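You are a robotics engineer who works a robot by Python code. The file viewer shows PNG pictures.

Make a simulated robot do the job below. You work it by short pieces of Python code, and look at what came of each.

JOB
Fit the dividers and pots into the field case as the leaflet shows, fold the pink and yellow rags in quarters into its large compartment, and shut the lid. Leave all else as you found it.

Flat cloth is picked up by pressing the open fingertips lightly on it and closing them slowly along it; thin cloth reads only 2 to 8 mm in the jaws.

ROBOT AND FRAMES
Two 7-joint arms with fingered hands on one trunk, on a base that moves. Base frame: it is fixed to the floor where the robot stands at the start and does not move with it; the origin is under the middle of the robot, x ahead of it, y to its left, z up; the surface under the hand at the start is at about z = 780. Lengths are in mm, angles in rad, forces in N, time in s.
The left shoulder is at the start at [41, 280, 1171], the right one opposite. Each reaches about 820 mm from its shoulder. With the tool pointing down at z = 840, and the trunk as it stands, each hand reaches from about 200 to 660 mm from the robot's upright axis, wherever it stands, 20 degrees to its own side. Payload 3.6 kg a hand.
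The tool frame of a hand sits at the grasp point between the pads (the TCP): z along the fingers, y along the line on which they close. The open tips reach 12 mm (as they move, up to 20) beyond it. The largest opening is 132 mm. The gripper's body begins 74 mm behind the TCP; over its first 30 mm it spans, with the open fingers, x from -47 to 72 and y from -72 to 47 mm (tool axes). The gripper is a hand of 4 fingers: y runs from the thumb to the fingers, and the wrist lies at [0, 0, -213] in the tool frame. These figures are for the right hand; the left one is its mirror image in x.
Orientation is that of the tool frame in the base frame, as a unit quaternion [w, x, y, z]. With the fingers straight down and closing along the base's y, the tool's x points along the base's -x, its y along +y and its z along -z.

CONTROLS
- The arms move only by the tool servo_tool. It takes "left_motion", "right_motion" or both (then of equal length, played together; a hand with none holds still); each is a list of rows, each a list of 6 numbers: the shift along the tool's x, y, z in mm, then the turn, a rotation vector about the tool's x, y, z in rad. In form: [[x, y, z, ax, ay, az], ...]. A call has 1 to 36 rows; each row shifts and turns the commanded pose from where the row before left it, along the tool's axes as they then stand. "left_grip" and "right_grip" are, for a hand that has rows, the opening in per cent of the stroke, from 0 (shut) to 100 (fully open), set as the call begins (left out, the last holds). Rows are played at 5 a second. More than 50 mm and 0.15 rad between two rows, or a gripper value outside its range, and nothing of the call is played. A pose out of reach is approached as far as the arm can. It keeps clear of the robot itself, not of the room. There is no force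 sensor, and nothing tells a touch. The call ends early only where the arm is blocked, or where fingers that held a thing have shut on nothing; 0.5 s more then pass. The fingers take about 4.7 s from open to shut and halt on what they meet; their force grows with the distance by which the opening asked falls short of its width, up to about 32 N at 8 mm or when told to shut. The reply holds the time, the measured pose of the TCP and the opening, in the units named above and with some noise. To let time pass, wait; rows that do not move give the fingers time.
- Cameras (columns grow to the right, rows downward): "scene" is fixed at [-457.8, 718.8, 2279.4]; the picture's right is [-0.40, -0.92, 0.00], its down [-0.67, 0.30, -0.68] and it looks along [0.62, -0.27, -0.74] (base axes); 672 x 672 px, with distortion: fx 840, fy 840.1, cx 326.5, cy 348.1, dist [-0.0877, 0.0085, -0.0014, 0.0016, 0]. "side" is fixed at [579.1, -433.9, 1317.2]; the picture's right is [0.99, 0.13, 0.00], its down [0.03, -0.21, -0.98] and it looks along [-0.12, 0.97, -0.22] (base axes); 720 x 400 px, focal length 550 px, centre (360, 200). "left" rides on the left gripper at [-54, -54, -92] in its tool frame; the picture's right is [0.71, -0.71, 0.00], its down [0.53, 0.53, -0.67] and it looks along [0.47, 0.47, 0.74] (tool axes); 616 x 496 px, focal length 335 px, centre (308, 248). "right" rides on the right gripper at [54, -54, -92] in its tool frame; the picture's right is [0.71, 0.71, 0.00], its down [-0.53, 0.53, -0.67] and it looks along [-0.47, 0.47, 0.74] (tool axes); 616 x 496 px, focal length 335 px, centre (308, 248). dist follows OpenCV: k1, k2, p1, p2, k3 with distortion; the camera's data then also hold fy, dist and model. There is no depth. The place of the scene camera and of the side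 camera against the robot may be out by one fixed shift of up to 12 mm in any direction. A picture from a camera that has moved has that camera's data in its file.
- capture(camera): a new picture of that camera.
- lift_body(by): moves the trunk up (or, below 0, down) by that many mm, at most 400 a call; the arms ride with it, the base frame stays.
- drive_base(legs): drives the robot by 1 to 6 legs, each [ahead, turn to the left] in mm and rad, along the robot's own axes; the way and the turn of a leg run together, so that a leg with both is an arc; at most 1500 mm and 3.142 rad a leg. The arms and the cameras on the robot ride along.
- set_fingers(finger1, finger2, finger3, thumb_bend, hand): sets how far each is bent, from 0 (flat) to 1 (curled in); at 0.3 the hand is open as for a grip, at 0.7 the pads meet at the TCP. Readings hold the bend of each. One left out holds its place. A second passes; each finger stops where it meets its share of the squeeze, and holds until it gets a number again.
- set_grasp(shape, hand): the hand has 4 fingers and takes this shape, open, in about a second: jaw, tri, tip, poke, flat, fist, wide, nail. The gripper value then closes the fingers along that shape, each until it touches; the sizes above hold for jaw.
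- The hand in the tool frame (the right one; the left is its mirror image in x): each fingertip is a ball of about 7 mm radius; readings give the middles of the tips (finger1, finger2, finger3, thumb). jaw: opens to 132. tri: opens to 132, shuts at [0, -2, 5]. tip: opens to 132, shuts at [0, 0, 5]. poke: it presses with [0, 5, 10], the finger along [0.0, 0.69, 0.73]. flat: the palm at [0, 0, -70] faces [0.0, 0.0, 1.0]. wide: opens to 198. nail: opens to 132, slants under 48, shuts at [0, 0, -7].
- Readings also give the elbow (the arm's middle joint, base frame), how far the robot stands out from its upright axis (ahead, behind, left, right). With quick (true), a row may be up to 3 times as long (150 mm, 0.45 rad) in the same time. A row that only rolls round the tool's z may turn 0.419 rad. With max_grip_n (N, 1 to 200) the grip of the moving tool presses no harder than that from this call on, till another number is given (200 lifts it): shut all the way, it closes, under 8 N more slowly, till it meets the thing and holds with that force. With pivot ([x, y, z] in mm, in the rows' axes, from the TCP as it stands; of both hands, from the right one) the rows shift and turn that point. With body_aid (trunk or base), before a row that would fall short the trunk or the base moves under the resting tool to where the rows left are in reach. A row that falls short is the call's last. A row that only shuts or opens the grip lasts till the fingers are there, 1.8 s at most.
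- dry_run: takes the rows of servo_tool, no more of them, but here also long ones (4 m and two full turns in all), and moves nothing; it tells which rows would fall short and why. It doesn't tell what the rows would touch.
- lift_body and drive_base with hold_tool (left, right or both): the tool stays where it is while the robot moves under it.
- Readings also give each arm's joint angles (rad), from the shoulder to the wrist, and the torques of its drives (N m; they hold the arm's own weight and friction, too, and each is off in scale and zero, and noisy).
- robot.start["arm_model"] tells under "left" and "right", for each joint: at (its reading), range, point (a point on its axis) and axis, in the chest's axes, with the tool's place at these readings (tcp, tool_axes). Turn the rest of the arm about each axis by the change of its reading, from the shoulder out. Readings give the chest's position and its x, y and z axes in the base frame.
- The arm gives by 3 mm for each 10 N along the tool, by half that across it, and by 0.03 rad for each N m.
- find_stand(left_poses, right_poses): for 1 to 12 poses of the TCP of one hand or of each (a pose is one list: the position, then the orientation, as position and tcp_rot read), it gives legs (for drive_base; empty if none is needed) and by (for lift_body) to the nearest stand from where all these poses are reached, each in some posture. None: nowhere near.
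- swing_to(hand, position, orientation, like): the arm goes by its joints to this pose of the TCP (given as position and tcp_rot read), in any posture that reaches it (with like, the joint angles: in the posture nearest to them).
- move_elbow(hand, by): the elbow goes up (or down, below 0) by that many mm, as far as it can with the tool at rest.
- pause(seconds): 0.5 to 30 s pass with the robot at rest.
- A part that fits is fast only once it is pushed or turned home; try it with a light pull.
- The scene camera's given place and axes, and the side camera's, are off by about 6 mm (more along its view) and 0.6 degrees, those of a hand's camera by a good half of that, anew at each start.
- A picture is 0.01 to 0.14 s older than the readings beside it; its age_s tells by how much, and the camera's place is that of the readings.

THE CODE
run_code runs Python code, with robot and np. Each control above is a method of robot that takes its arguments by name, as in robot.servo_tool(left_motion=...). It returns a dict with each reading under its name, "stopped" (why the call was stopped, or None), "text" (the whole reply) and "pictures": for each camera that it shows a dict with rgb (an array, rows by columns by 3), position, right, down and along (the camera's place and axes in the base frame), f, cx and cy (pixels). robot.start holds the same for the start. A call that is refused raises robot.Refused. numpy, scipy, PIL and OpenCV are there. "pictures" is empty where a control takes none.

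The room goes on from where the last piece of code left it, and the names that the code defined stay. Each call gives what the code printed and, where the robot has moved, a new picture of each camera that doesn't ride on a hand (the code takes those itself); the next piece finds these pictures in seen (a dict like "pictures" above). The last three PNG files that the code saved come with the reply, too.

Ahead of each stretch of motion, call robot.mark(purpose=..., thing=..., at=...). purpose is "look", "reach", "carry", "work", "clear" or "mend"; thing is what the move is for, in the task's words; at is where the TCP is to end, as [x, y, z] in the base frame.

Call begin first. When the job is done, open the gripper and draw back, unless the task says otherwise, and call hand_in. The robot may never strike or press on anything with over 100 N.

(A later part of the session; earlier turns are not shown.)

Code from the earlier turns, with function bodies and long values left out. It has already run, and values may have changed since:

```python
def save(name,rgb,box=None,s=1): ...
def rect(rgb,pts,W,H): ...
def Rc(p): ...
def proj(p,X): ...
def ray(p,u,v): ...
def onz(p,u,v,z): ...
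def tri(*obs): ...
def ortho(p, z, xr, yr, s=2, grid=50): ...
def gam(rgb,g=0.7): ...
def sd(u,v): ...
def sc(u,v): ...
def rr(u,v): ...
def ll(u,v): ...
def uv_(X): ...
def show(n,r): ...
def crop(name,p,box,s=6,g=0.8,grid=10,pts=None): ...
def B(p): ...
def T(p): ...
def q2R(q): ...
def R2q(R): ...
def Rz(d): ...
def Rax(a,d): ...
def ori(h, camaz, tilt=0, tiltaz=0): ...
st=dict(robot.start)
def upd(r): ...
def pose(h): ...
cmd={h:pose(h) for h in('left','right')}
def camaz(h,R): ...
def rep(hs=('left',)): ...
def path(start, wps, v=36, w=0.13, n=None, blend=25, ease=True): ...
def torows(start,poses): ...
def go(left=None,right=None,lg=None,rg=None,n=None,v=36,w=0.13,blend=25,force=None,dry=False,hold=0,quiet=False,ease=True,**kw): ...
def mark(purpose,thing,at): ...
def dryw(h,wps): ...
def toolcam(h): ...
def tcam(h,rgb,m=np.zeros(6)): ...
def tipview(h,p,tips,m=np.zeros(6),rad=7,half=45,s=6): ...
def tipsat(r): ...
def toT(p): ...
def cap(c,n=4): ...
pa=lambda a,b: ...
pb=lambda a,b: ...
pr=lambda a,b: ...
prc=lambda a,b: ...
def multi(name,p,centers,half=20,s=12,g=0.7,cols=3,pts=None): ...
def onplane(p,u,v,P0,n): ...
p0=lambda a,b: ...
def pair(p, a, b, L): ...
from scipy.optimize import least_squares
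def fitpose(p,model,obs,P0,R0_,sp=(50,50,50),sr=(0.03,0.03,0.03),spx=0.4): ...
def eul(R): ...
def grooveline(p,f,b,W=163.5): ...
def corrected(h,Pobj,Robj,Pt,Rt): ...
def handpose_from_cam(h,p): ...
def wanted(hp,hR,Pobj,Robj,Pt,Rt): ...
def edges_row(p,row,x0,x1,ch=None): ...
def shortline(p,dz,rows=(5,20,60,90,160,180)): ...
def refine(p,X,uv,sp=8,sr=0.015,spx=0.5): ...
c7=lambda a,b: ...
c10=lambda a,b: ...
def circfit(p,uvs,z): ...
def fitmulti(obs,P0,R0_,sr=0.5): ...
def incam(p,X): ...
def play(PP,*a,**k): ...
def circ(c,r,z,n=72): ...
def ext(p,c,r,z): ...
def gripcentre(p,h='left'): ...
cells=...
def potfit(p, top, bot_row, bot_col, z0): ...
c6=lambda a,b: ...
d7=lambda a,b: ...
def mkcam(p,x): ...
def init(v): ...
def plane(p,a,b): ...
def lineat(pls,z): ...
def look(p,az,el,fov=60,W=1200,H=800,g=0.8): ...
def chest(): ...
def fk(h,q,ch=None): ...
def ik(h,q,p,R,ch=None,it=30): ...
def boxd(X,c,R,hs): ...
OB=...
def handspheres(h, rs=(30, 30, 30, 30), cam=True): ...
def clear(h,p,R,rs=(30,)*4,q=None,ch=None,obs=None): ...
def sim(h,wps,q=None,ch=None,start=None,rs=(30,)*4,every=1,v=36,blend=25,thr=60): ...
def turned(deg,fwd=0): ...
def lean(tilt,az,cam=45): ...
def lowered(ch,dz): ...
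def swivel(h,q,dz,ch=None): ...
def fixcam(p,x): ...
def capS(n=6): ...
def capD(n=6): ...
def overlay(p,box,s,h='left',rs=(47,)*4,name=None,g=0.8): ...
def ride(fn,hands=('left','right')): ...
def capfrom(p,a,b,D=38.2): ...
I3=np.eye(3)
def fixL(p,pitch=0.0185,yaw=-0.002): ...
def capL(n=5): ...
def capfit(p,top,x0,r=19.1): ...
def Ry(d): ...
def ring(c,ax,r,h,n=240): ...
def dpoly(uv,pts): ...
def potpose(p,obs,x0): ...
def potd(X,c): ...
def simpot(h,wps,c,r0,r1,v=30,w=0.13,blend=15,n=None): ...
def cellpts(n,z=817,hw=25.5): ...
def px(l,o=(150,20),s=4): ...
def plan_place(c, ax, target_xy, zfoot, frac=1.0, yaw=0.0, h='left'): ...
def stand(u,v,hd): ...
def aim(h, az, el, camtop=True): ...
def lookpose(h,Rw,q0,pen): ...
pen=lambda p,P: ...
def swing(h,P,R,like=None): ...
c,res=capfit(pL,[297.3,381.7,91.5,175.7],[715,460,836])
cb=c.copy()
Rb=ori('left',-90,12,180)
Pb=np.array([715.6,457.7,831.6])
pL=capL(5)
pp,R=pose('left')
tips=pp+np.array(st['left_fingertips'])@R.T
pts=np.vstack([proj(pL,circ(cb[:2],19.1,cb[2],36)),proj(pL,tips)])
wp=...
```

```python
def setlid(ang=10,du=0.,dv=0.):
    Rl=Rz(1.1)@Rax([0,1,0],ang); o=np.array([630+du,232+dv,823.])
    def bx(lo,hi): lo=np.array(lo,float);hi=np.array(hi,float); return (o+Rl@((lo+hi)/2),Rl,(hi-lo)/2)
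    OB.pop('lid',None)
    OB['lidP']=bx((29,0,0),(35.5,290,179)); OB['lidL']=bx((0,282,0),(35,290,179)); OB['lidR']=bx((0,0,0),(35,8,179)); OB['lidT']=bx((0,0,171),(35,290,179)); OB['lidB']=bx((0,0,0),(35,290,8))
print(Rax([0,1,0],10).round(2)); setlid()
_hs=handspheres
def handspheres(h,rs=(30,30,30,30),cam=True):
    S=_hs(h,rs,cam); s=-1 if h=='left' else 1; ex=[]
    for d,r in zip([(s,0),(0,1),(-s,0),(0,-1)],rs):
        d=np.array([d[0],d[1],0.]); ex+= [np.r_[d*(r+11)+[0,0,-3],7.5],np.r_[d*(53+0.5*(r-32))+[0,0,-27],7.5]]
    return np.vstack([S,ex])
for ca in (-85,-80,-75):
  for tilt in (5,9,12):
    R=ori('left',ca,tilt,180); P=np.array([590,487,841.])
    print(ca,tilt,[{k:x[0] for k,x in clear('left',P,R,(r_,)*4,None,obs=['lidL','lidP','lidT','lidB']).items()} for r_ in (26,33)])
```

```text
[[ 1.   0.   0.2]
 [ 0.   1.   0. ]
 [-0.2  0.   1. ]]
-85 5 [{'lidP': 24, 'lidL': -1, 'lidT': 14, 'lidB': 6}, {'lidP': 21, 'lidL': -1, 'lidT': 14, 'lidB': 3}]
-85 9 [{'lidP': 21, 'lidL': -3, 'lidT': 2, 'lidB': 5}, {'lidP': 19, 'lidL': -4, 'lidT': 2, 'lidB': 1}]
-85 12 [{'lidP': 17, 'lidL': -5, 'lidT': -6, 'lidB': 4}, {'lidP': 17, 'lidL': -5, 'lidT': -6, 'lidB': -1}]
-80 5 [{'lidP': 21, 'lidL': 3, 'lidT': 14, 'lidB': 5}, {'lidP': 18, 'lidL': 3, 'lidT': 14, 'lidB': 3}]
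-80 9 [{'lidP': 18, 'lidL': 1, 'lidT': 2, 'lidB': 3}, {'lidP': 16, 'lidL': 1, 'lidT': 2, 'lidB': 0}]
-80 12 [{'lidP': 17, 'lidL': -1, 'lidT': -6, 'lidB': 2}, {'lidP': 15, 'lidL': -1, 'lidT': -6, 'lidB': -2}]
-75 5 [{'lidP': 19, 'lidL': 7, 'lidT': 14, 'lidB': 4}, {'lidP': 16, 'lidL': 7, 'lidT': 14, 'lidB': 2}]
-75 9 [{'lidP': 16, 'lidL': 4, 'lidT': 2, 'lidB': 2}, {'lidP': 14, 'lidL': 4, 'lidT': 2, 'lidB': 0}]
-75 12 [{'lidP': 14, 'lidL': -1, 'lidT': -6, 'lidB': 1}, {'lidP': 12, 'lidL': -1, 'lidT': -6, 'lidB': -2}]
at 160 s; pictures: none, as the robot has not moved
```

```python
Rpl=ori('left',102,9,12)
print([{k:x[0] for k,x in clear('left',np.array([588,487,841.]),Rpl,(r_,)*4,None,obs=['lidL','lidP','lidT','lidB']).items()} for r_ in (26,33)])
wp=[((726,459,862),Rb),((750,464,960),ori('left',-88,6,180)),((750,470,1082),ori('left',-70,0,180)),((650,480,1082),ori('left',-10,3,12)),((570,486,1050),ori('left',50,6,12)),((580,486,960),ori('left',95,9,12)),((587,486,893),Rpl)]
q=sim('left',wp,rs=(26,)*4,every=2,thr=25,blend=18)
print(len(path(cmd['left'],wp,36,0.145,None,18)))
```

```text
[{'lidP': 30, 'lidL': 14, 'lidT': 49, 'lidB': 11}, {'lidP': 27, 'lidL': 10, 'lidT': 49, 'lidB': 7}]
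0 [721. 458. 848.] elb [ 493.  528. 1126.] q [0.79, 1.31, -0.95, 0.91, -1.45, 1.52, -2.01] e0.000 {'bpot': (2, 'hand0'), 'lidP': (10, 'hand48'), 'lidL': (22, 'hand24'), 'lidT': (17, 'hand36')}
2 [739. 462. 915.] elb [ 493.  535. 1159.] q [0.88, 1.39, -0.93, 0.94, -1.46, 1.59, -1.98] e0.000 {'lidP': (16, 'hand24'), 'lidL': (23, 'hand24'), 'lidT': (19, 'hand48')}
4 [750. 465. 984.] elb [ 489.  543. 1189.] q [0.97, 1.47, -0.91, 0.98, -1.48, 1.67, -1.89] e0.000 {'lidP': (23, 'hand56'), 'lidT': (24, 'hand56')}
6 [ 750.  469. 1054.] elb [ 481.  550. 1218.] q [1.08, 1.54, -0.88, 1.03, -1.51, 1.76, -1.69] e0.000 {}
8 [ 735.  471. 1082.] elb [ 467.  566. 1233.] q [1.09, 1.63, -0.86, 1.14, -1.47, 1.77, -1.41] e0.000 {}
10 [ 711.  474. 1082.] elb [ 446.  589. 1245.] q [1.01, 1.74, -0.85, 1.31, -1.39, 1.71, -1.09] e0.000 {}
12 [ 687.  476. 1082.] elb [ 423.  606. 1261.] q [0.95, 1.84, -0.86, 1.46, -1.31, 1.63, -0.78] e0.000 {}
14 [ 663.  479. 1082.] elb [ 401.  618. 1278.] q [0.92, 1.94, -0.88, 1.59, -1.26, 1.56, -0.49] e0.000 {}
16 [ 641.  481. 1078.] elb [ 379.  626. 1294.] q [0.89, 2.04, -0.91, 1.71, -1.21, 1.48, -0.21] e0.000 {}
18 [ 622.  482. 1071.] elb [ 360.  630. 1308.] q [0.86, 2.12, -0.94, 1.81, -1.18, 1.39, 0.06] e0.000 {}
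20 [ 602.  484. 1063.] elb [ 342.  633. 1321.] q [0.84, 2.19, -0.97, 1.91, -1.16, 1.31, 0.33] e0.000 {}
22 [ 583.  485. 1055.] elb [ 325.  633. 1333.] q [0.82, 2.26, -1.0, 2.01, -1.15, 1.23, 0.6] e0.000 {}
24 [ 571.  486. 1040.] elb [ 317.  631. 1340.] q [0.78, 2.3, -1.02, 2.08, -1.17, 1.14, 0.87] e0.000 {}
26 [ 574.  486. 1011.] elb [ 327.  629. 1337.] q [0.72, 2.27, -1.05, 2.1, -1.23, 1.04, 1.16] e0.000 {}
28 [577. 486. 983.] elb [ 339.  627. 1331.] q [0.66, 2.23, -1.07, 2.12, -1.32, 0.95, 1.47] e0.000 {}
30 [582. 486. 945.] elb [ 358.  626. 1316.] q [0.6, 2.16, -1.09, 2.11, -1.44, 0.87, 1.78] e0.000 {}
32 [587. 486. 893.] elb [ 384.  626. 1285.] q [0.53, 2.03, -1.13, 2.07, -1.58, 0.8, 1.96] e0.000 {'lidL': (24, 'hand57')}
30
at 160 s; pictures: none, as the robot has not moved
```

```python
go(left=wp,blend=18,w=0.145)
print(st['left_bend'],st['left_fingertips'])
pL=capL(8)
crop('a.png',pL,(150,20,470,340),4,0.5,pts=np.vstack([proj(pL,cellpts(n)) for n in cells]))
pD=capD(); crop('b.png',pD,(260,240,380,350),10,0.6)
```

```text
left T [585.7 485.7 893.3] az 102.0 z [0.157, 0.033, -0.987] w 35.1 err [-1.3 -0.3  0.3] 0.004 j [0.57, 2.04, -1.17, 2.08, -1.59, 0.8, 1.97] elb [ 381.6  627.4 1285.9]
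t 166.5 stopped None
[0.61, 0.61, 0.61, 0.6] [[-21.6, -0.2, 4.5], [0.2, 21.8, 4.1], [23.1, 0.2, 4.0], [0.4, -21.7, 4.3]]
at 167 s; pictures: scene, side, a.png, b.png
```

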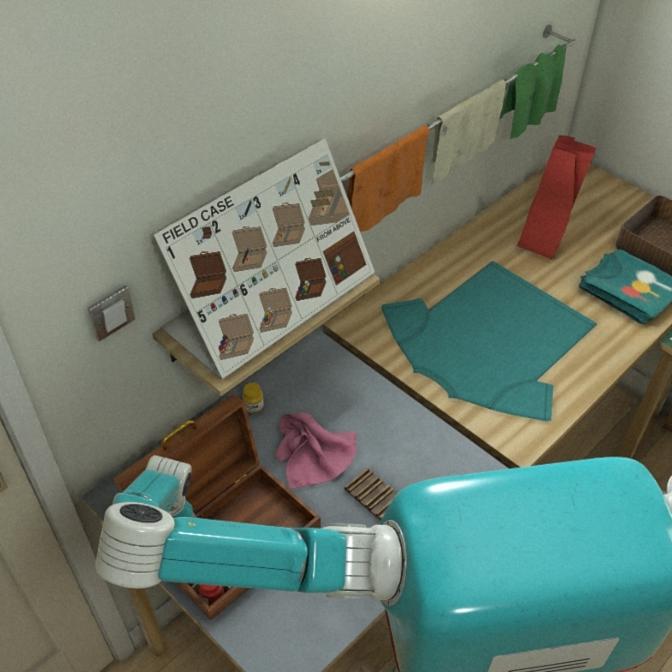

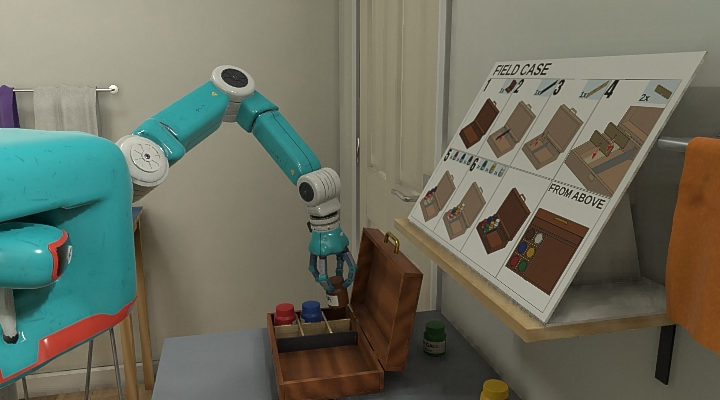

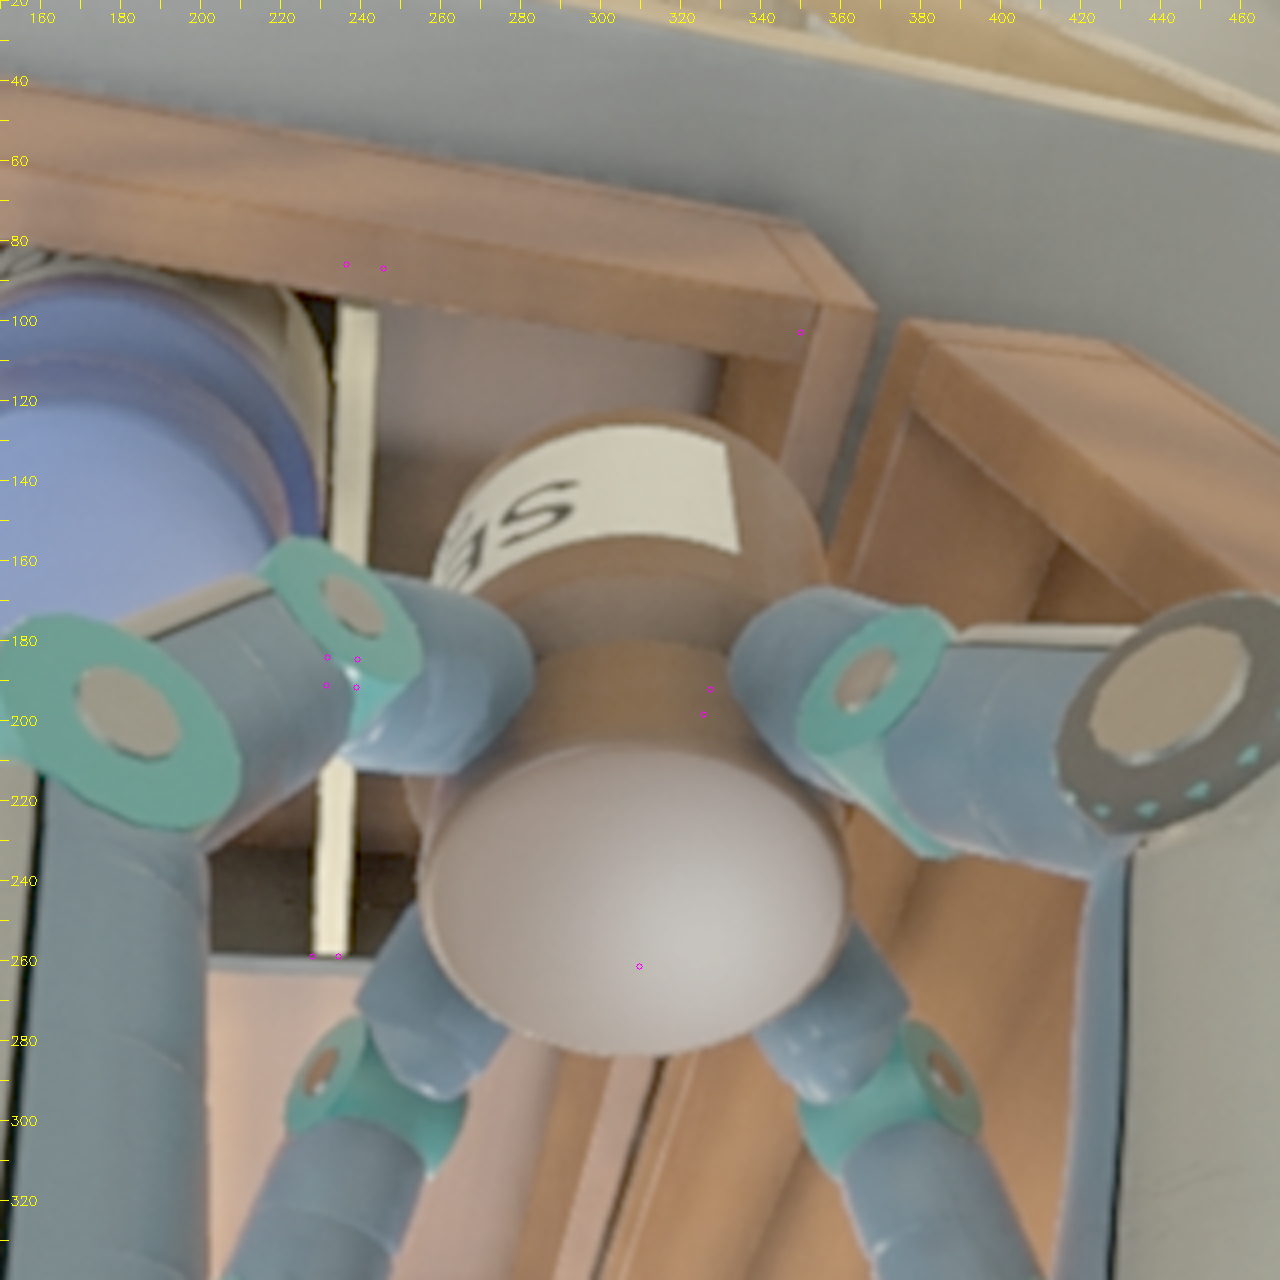

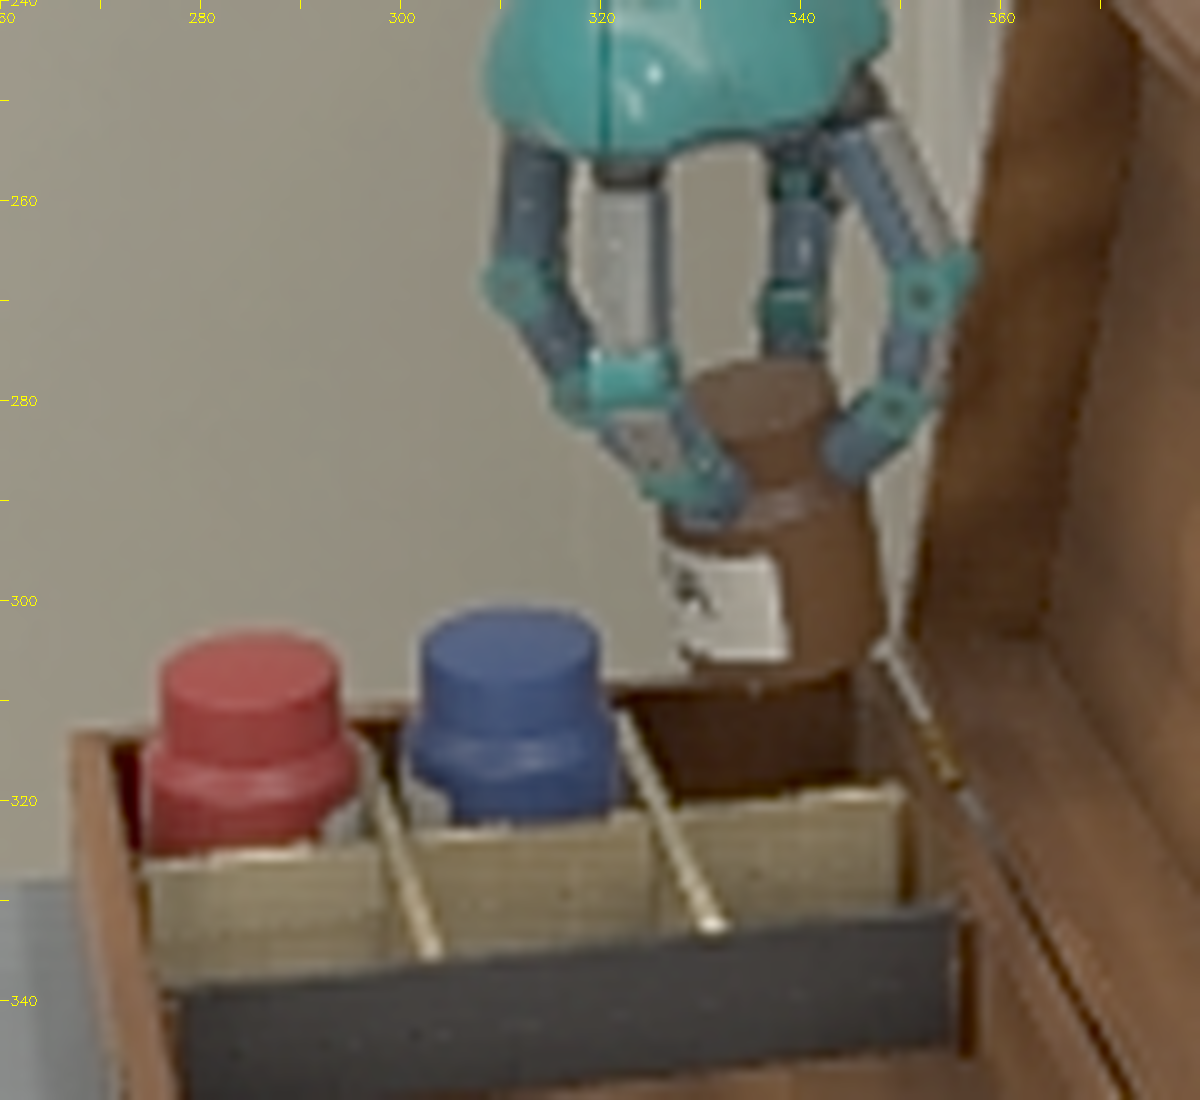

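```python
obs=[(19.1,0,px([(424,895),(635,743),(846,895),(635,1056),(470,790),(800,790),(480,1005),(790,1008)])),(23,20,px([(640,574),(520,600),(750,592)])),(22.8,55.5,px([(640,408),(520,440),(760,442),(460,505)]))]
c,ax,res=potpose(pL,obs,[586,486,896,-0.15,0]); print(c,ax.round(3).tolist(),'tilt',np.degrees(np.arccos(ax[2])),res,'foot',c-56*ax)
pp,R=pose('left'); print('in tool',R.T@(c-pp),(R.T@ax).round(3).tolist())
for n,(x,y),z in (('short far end R',(347,953),817),('short near R',(377,312),817),('inner corner',(805,362),821.5),('outer corner',(876,308),821.5),('rim inner left',(380,302),821.5),('rim inner back',(785,462),821.5)): print(n,onz(pL,*px([(x,y)])[0],z))
print(cellpts('brown'))
for ca in (102,106,110):
  for tilt in (0,2):
    print(ca,tilt,[{k:x[0] for k,x in clear('left',np.array([589.5,486.5,841.]),ori('left',ca,tilt,12),(r_,)*4,None,obs=['lidL','lidP','lidT','lidB']).items()} for r_ in (24,31)])
```

```text
[586.7 483.5 894.8] [-0.148, -0.08, 0.986] tilt 9.7146216822064 [-0.7 -0.6 -1.2  0.5  1.5  1.2  0.   0.3 -0.9 -1.1  0.5 -0.5  0.3  0.8  0.6] foot [595.  488.  839.6]
in tool [ 2.1  1.1 -1.4] [0.033, 0.035, -0.999]
short far end R [566.7 407.8 817. ]
short near R [563.  508.4 817. ]
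inner corner [614.3 512.1 821.5]
outer corner [621.2 519.6 821.5]
rim inner left [563.  510.8 821.5]
rim inner back [615.3 499.6 821.5]
[[614.3 514.2 817. ]
 [615.3 463.2 817. ]
 [564.3 462.2 817. ]
 [563.3 513.2 817. ]]
102 0 [{'lidP': 24, 'lidL': 8, 'lidT': 27, 'lidB': 8}, {'lidP': 22, 'lidL': 8, 'lidT': 27, 'lidB': 5}]
102 2 [{'lidP': 25, 'lidL': 9, 'lidT': 32, 'lidB': 9}, {'lidP': 23, 'lidL': 8, 'lidT': 32, 'lidB': 6}]
106 0 [{'lidP': 22, 'lidL': 11, 'lidT': 27, 'lidB': 7}, {'lidP': 20, 'lidL': 11, 'lidT': 27, 'lidB': 4}]
106 2 [{'lidP': 24, 'lidL': 13, 'lidT': 32, 'lidB': 8}, {'lidP': 21, 'lidL': 11, 'lidT': 32, 'lidB': 5}]
110 0 [{'lidP': 21, 'lidL': 14, 'lidT': 27, 'lidB': 7}, {'lidP': 18, 'lidL': 13, 'lidT': 27, 'lidB': 3}]
110 2 [{'lidP': 22, 'lidL': 16, 'lidT': 32, 'lidB': 8}, {'lidP': 19, 'lidL': 13, 'lidT': 32, 'lidB': 4}]
at 167 s; pictures: none, as the robot has not moved
```

```python
ax1=(ax-R[:,2]); ax1/=np.linalg.norm(ax1); c1=np.array([595.1,487.5,839.6])+56*ax1
A=plan_place(c1,ax1,(589.1,486.5),830,1.0,1); Bq=plan_place(c1,ax1,(589.1,486.5),798,1.0,1)
print(A[0],Bq[0],Bq[1][:,2])
go(left=[A,Bq],v=14,w=0.08,blend=3)
pL=capL(6); pD=capD()
crop('a.png',pL,(150,20,470,340),3,0.55)
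crop('b.png',pD,(260,240,380,350),8,0.6); print(st['left_joint torques'])
```

```text
[589.3 488.1 884.2] [589.3 488.1 852.2] [ 0. -0. -1.]
left T [588.9 488.5 852.6] az 102.9 z [0.005, -0.022, -1.0] w 35.1 err [-0.4  0.5  0.4] 0.005 j [0.55, 1.91, -1.19, 1.89, -1.38, 0.84, 1.75] elb [ 405.8  623.7 1251. ]
t 168.2 stopped None
[4.11, 11.71, 3.58, -0.58, -0.04, -0.09, 0.08]
at 168 s; pictures: scene, side, a.png, b.png
```

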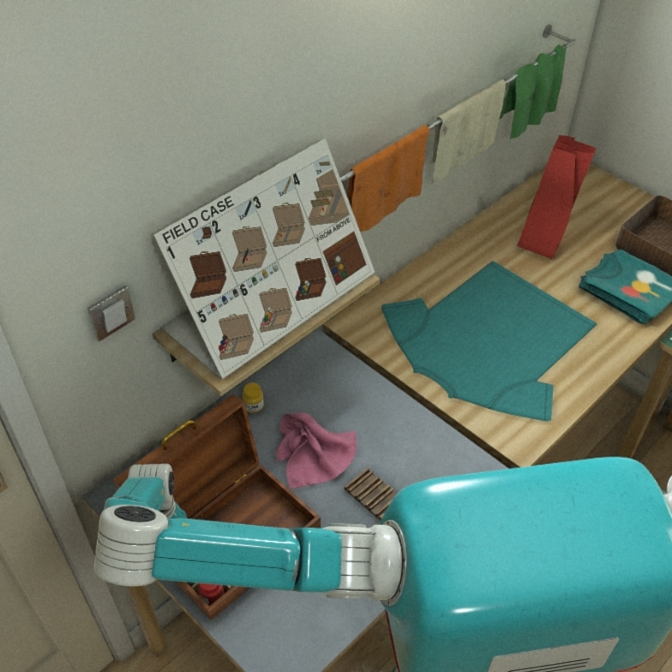

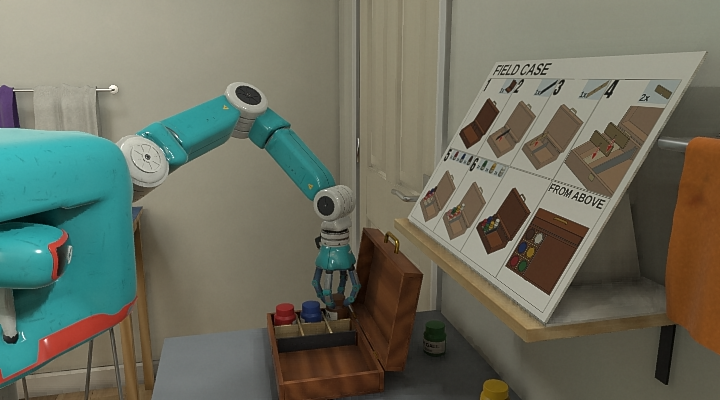

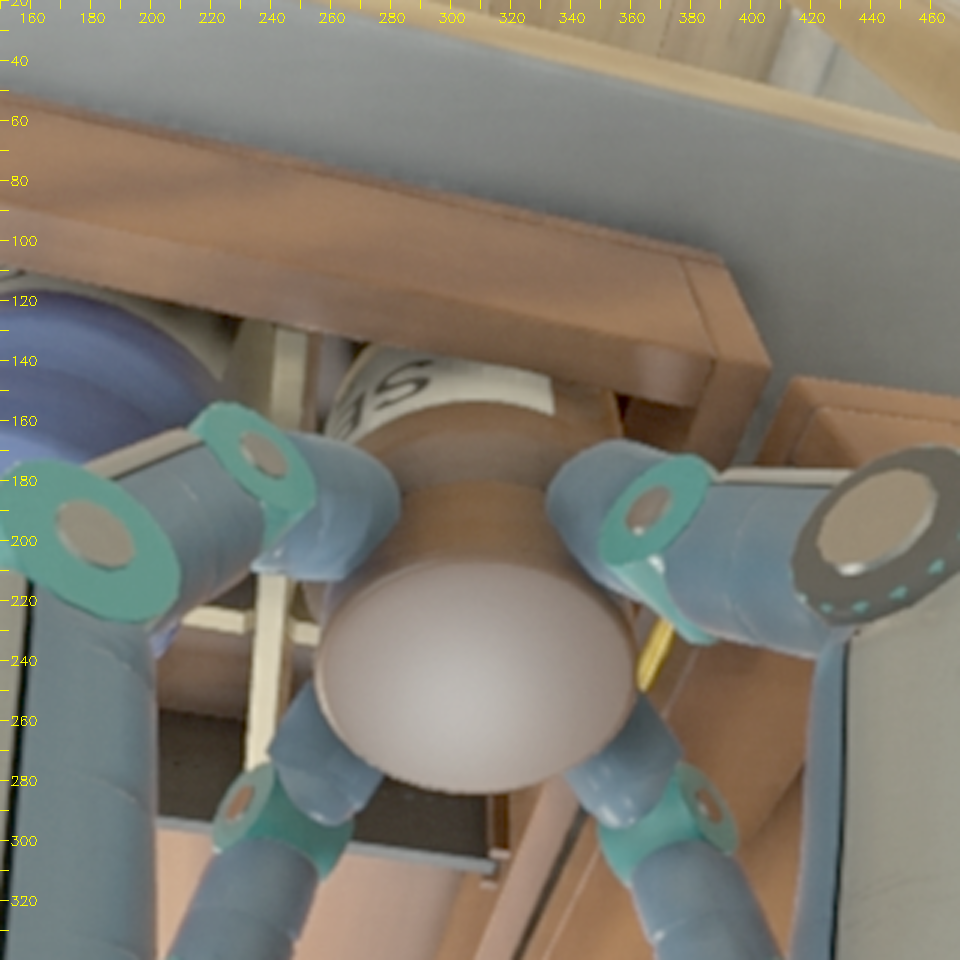

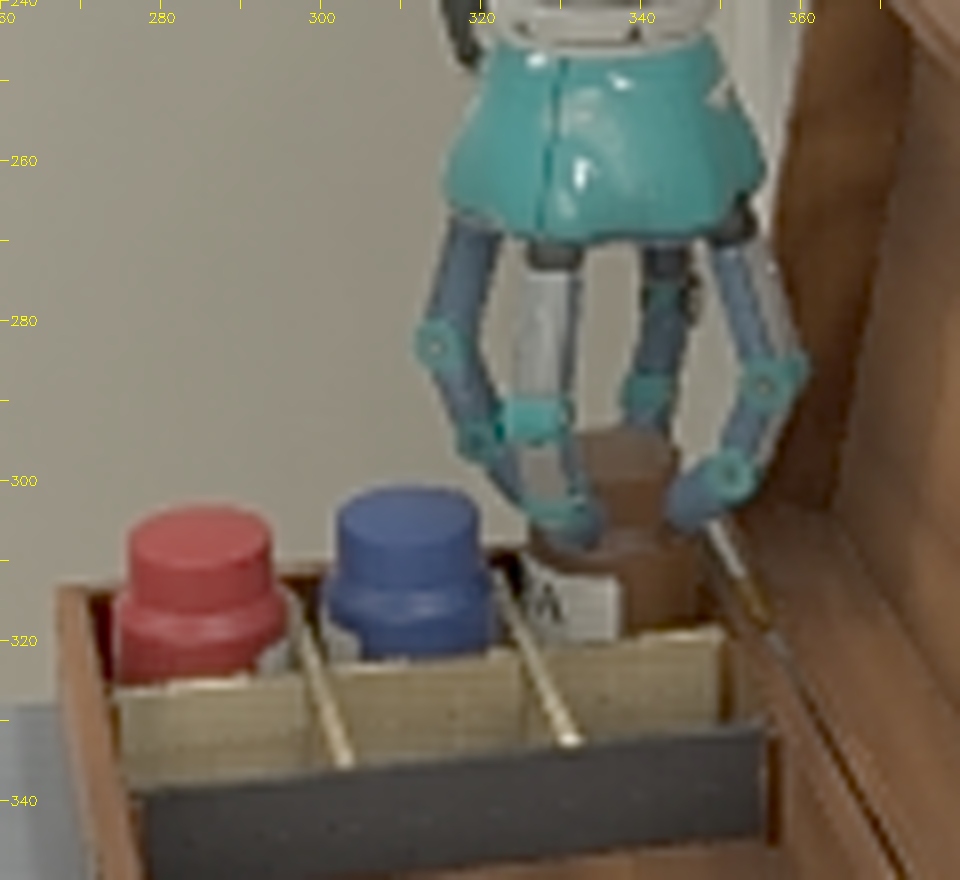

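```python
go(left=[(cmd['left'][0]+[0,-0.5,-12],cmd['left'][1])],n=3)
mark('clear','brown pot',(585,488,890))
try: go(left=[cmd['left']],lg=38,n=1,hold=1)
except RuntimeError as e: print(e)
print(st['left_bend'],st['left_fingertips'])
OB.pop('bpot',None); OB['gpot']=(np.array([768,357,807.3]),I3,np.array([16,16,28.3]))
Rg=ori('left',92)
wp=[(cmd['left'][0]+[-2,0,35],cmd['left'][1]),((570,480,960),ori('left',100)),((585,465,1062),ori('left',98,4,0)),((765,385,1062),ori('left',94)),((768,360,960),Rg),((768,358,882),Rg)]
q=sim('left',wp+[((768,357,833),Rg)],rs=(34,)*4,every=1,thr=30,blend=18)
pD=capD(); crop('b.png',pD,(260,240,380,350),8,0.6)
```

```text
left T [588.7 487.7 842. ] az 102.9 z [0.006, -0.021, -1.0] w 35.1 err [-0.6  0.1  1.8] 0.007 j [0.55, 1.88, -1.2, 1.88, -1.41, 0.83, 1.77] elb [ 410.1  623.4 1244. ]
t 169.3 stopped None
left T [588.8 487.7 840.8] az 102.9 z [0.005, -0.022, -1.0] w 51.5 err [-0.5  0.2  0.6] 0.005 j [0.54, 1.88, -1.2, 1.88, -1.41, 0.83, 1.77] elb [ 409.7  623.5 1243. ]
t 170.9 stopped None
[0.55, 0.55, 0.55, 0.55] [[-31.1, 0.0, 5.0], [-0.3, 32.1, 4.7], [32.4, 0.5, 4.9], [-0.2, -31.4, 4.8]]
0 [588. 488. 857.] elb [ 405.  624. 1252.] q [0.56, 1.91, -1.19, 1.89, -1.37, 0.85, 1.75] e0.000 {'case': (23, 'hand27'), 'lidP': (24, 'hand56'), 'lidL': (11, 'hand57'), 'lidT': (26, 'hand36'), 'lidB': (17, 'hand18')}
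1 [584. 486. 891.] elb [ 392.  626. 1273.] q [0.59, 1.99, -1.16, 1.94, -1.32, 0.91, 1.73] e0.000 {'lidL': (21, 'hand57'), 'lidT': (26, 'hand48')}
2 [577. 483. 924.] elb [ 378.  627. 1292.] q [0.62, 2.06, -1.12, 1.99, -1.28, 0.97, 1.71] e0.000 {}
3 [572. 480. 958.] elb [ 364.  628. 1307.] q [0.66, 2.13, -1.08, 2.02, -1.23, 1.04, 1.69] e0.000 {}
4 [575. 475. 992.] elb [ 352.  629. 1318.] q [0.7, 2.17, -1.03, 2.03, -1.19, 1.11, 1.67] e0.000 {}
5 [ 580.  470. 1026.] elb [ 344.  629. 1324.] q [0.74, 2.2, -0.97, 2.01, -1.16, 1.19, 1.66] e0.000 {}
6 [ 588.  464. 1056.] elb [ 342.  629. 1325.] q [0.77, 2.2, -0.9, 1.98, -1.14, 1.28, 1.65] e0.000 {}
7 [ 615.  452. 1062.] elb [ 372.  625. 1303.] q [0.77, 2.07, -0.82, 1.86, -1.19, 1.39, 1.66] e0.000 {}
8 [ 647.  438. 1062.] elb [ 408.  615. 1270.] q [0.78, 1.91, -0.74, 1.72, -1.27, 1.52, 1.66] e0.000 {'handle': (28, 'hand18')}
9 [ 678.  424. 1062.] elb [ 441.  596. 1238.] q [0.85, 1.74, -0.69, 1.56, -1.38, 1.65, 1.63] e0.000 {}
10 [ 710.  409. 1062.] elb [ 470.  567. 1215.] q [0.95, 1.59, -0.69, 1.38, -1.49, 1.76, 1.57] e0.000 {'handle': (27, 'hand9')}
11 [ 742.  395. 1062.] elb [ 494.  531. 1202.] q [1.07, 1.45, -0.72, 1.18, -1.61, 1.82, 1.47] e0.000 {}
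12 [ 764.  383. 1052.] elb [ 509.  501. 1196.] q [1.14, 1.34, -0.76, 1.01, -1.68, 1.82, 1.39] e0.000 {}
13 [ 766.  375. 1020.] elb [ 510.  499. 1182.] q [1.08, 1.32, -0.77, 1.03, -1.68, 1.76, 1.4] e0.000 {}
14 [767. 366. 986.] elb [ 511.  497. 1167.] q [1.03, 1.29, -0.78, 1.04, -1.68, 1.7, 1.4] e0.000 {}
15 [768. 360. 952.] elb [ 511.  494. 1151.] q [0.99, 1.25, -0.79, 1.03, -1.7, 1.63, 1.4] e0.000 {'shelf': (28, 'hand36'), 'lidP': (29, 'hand6')}
16 [768. 359. 918.] elb [ 511.  492. 1136.] q [0.94, 1.22, -0.8, 1.02, -1.71, 1.57, 1.4] e0.000 {}
17 [768. 358. 884.] elb [ 510.  487. 1121.] q [0.9, 1.18, -0.81, 0.98, -1.72, 1.5, 1.38] e0.000 {'shelf': (22, 'hand40')}
18 [768. 357. 850.] elb [ 509.  480. 1105.] q [0.87, 1.14, -0.82, 0.93, -1.74, 1.44, 1.36] e0.000 {'handle': (11, 'fore62'), 'shelf': (19, 'hand40'), 'gpot': (8, 'hand9')}
19 [768. 357. 833.] elb [ 509.  475. 1097.] q [0.85, 1.11, -0.83, 0.9, -1.74, 1.41, 1.35] e0.000 {'handle': (-3, 'fore62'), 'shelf': (22, 'hand40'), 'gpot': (4, 'hand9'), 'lidP': (26, 'fore61'), 'lidT': (25, 'fore62')}
at 171 s; pictures: scene, side, b.png
```

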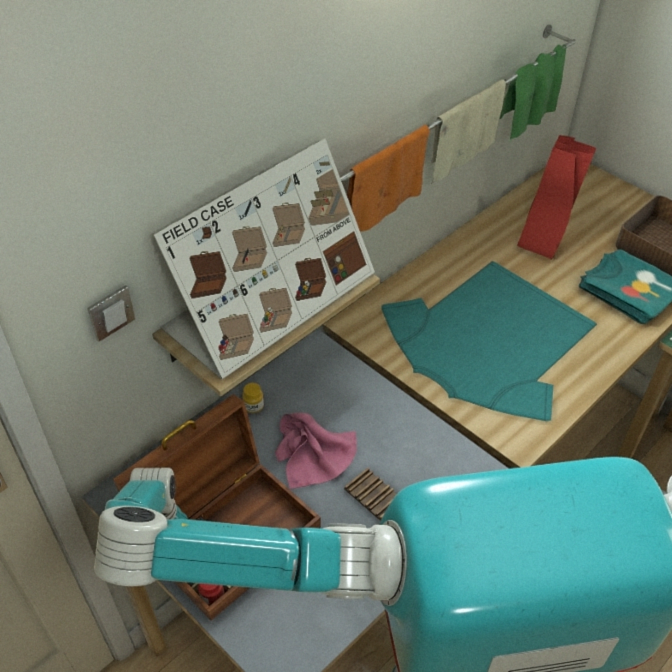

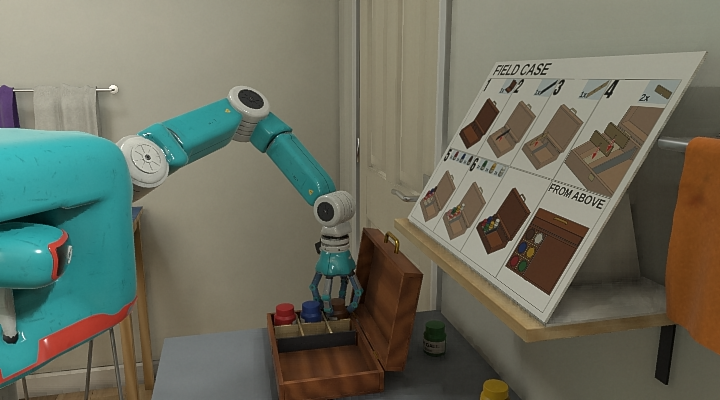

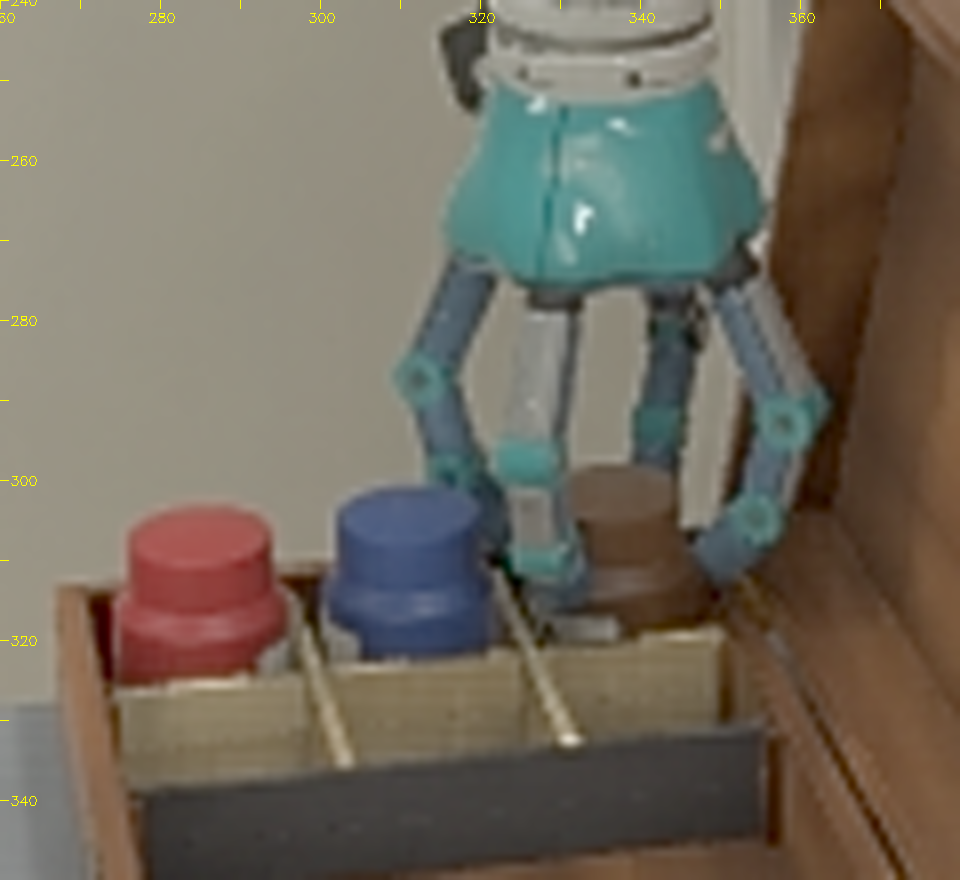

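```python
mark('reach','green pot',(768,357,833))
go(left=wp,blend=18,lg=43)
q=np.array(st['left_joint angles'])
for dz in (50,70):
    q2=swivel('left',q,dz); print(dz,q2.round(2)); sim('left',[((768,357,833),Rg)],q2,rs=(34,)*4,thr=40)
pL=capL(6)
pts=np.vstack([proj(pL,circ((768,357),19,835.5,24)),proj(pL,circ((768,357),23,779,24))])
crop('a.png',pL,(200,40,420,260),5,0.5,pts=pts)
```

```text
left T [767.2 358.7 882.1] az 92.2 z [0.0, 0.004, -1.0] w 58.1 err [-0.8  0.7  0.1] 0.005 j [0.91, 1.2, -0.86, 1.0, -1.69, 1.48, 1.4] elb [ 510.3  490.2 1126.1]
t 174.9 stopped None
50 [ 1.2  1.3 -1.5  1.  -1.3  1.3  1.4]
0 [768. 358. 870.] elb [ 518.  477. 1168.] q [1.17, 1.26, -1.46, 0.98, -1.32, 1.25, 1.37] e0.000 {'shelf': (20, 'hand40'), 'wall': (34, 'hand40'), 'gpot': (24, 'hand9'), 'lidP': (31, 'hand36'), 'lidT': (32, 'hand36')}
1 [768. 357. 845.] elb [ 519.  471. 1154.] q [1.13, 1.22, -1.46, 0.93, -1.32, 1.21, 1.35] e0.000 {'handle': (22, 'fore61'), 'shelf': (20, 'hand40'), 'wall': (34, 'hand40'), 'gpot': (5, 'hand9'), 'lidP': (35, 'hand36'), 'lidT': (36, 'hand37')}
2 [768. 357. 833.] elb [ 520.  467. 1147.] q [1.11, 1.2, -1.46, 0.91, -1.32, 1.19, 1.34] e0.000 {'handle': (12, 'fore61'), 'shelf': (22, 'hand40'), 'wall': (34, 'hand40'), 'gpot': (4, 'hand9'), 'lidP': (36, 'hand38'), 'lidT': (37, 'hand38')}
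70 [ 1.3  1.3 -1.7  1.  -1.2  1.2  1.4]
0 [768. 358. 870.] elb [ 521.  467. 1187.] q [1.3, 1.25, -1.73, 0.98, -1.16, 1.16, 1.34] e0.000 {'shelf': (20, 'hand40'), 'wall': (34, 'hand40'), 'gpot': (24, 'hand9'), 'lidP': (31, 'hand36'), 'lidT': (32, 'hand36')}
1 [768. 357. 845.] elb [ 523.  461. 1172.] q [1.26, 1.22, -1.73, 0.93, -1.15, 1.12, 1.32] e0.000 {'handle': (26, 'fore61'), 'shelf': (20, 'hand40'), 'wall': (34, 'hand40'), 'gpot': (5, 'hand9'), 'lidP': (35, 'hand36'), 'lidT': (36, 'hand37')}
2 [768. 357. 833.] elb [ 524.  457. 1165.] q [1.23, 1.19, -1.73, 0.91, -1.14, 1.1, 1.31] e0.000 {'handle': (16, 'fore61'), 'shelf': (22, 'hand40'), 'wall': (34, 'hand40'), 'gpot': (4, 'hand9'), 'lidP': (36, 'hand38'), 'lidT': (37, 'hand38')}
at 175 s; pictures: scene, side, a.png
```

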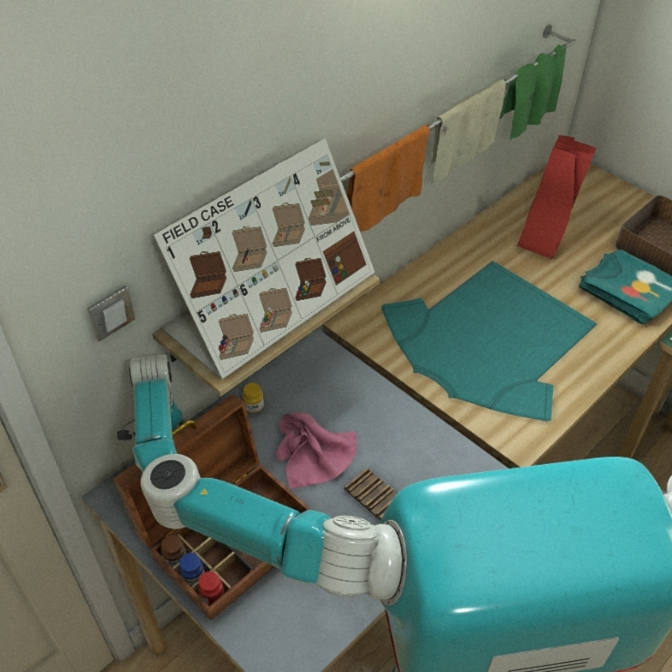

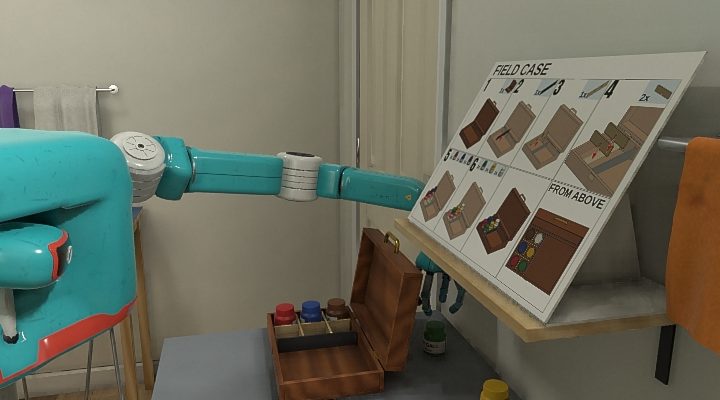

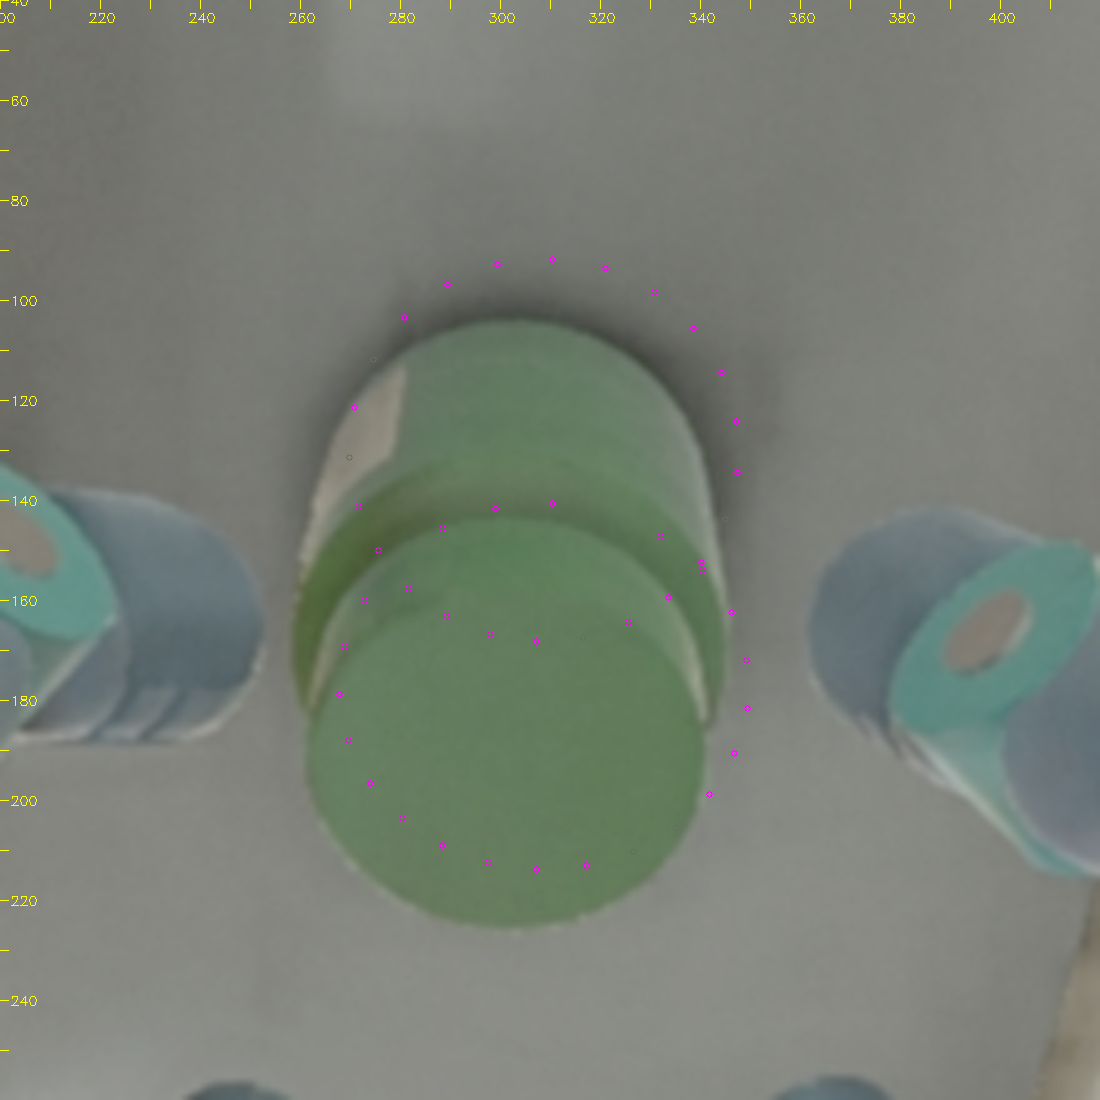

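```python
c,res=capfit(pL,[261,341,np.nan,225.5],[765,350,836]); print(c,res); cb=c.copy()
print('foot',least_squares(lambda x:np.r_[ext(pL,x,23,779.5)[2]-103.7,ext(pL,x,23,779.5)[:2].mean()-302.8],[765,350]).x)
r=upd(robot.move_elbow(hand='left',by=65)); rep()
Rg=ori('left',92,3,-90); Pg=np.array([c[0]+0.7,c[1]-0.3,833.0])
sim('left',[((Pg[0],Pg[1]+1,862),Rg),(Pg,Rg)],rs=(34,)*4,thr=30,v=22,blend=5)
go(left=[((Pg[0],Pg[1]+1,862),Rg),(Pg,Rg)],v=22,blend=5)
pL=capL(5); pp,R=pose('left'); tips=pp+np.array(st['left_fingertips'])@R.T; print(tips.mean(0))
crop('a.png',pL,(170,100,470,400),3,0.55,pts=np.vstack([proj(pL,circ(cb[:2],19.1,cb[2],36)),proj(pL,tips)]))
```

```text
[764.5 349.8 835.6] [ 0.  0. -0.]
foot [764.6 350.7]
left T [767.3 358.3 882.6] az 92.2 z [0.0, 0.004, -1.0] w 58.1 err [-0.7  0.3  0.6] 0.005 j [1.29, 1.29, -1.64, 1.01, -1.22, 1.21, 1.37] elb [ 518.3  476.6 1188.9]
t 176.5 stopped None
0 [767. 355. 874.] elb [ 519.  474. 1183.] q [1.26, 1.27, -1.63, 0.99, -1.2, 1.19, 1.35] e0.000 {'shelf': (22, 'hand40'), 'gpot': (27, 'hand27')}
1 [765. 350. 858.] elb [ 519.  474. 1174.] q [1.23, 1.26, -1.62, 0.98, -1.18, 1.14, 1.33] e0.000 {'shelf': (23, 'hand40'), 'gpot': (10, 'hand27')}
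2 [765. 350. 841.] elb [ 520.  469. 1164.] q [1.2, 1.23, -1.62, 0.95, -1.17, 1.12, 1.32] e0.000 {'handle': (20, 'fore61'), 'shelf': (24, 'hand40'), 'gpot': (-2, 'hand27')}
3 [765. 350. 833.] elb [ 521.  467. 1159.] q [1.18, 1.22, -1.62, 0.94, -1.17, 1.11, 1.31] e0.000 {'handle': (13, 'fore61'), 'shelf': (25, 'hand40'), 'gpot': (-2, 'hand27')}
left T [764.7 350.5 833.4] az 92.2 z [0.002, -0.05, -0.999] w 58.1 err [-0.5  1.   0.4] 0.004 j [1.18, 1.23, -1.61, 0.96, -1.18, 1.11, 1.33] elb [ 520.   469.6 1161. ]
t 177.6 stopped None
[764.8 350.5 828.4]
at 178 s; pictures: scene, side, a.png
```

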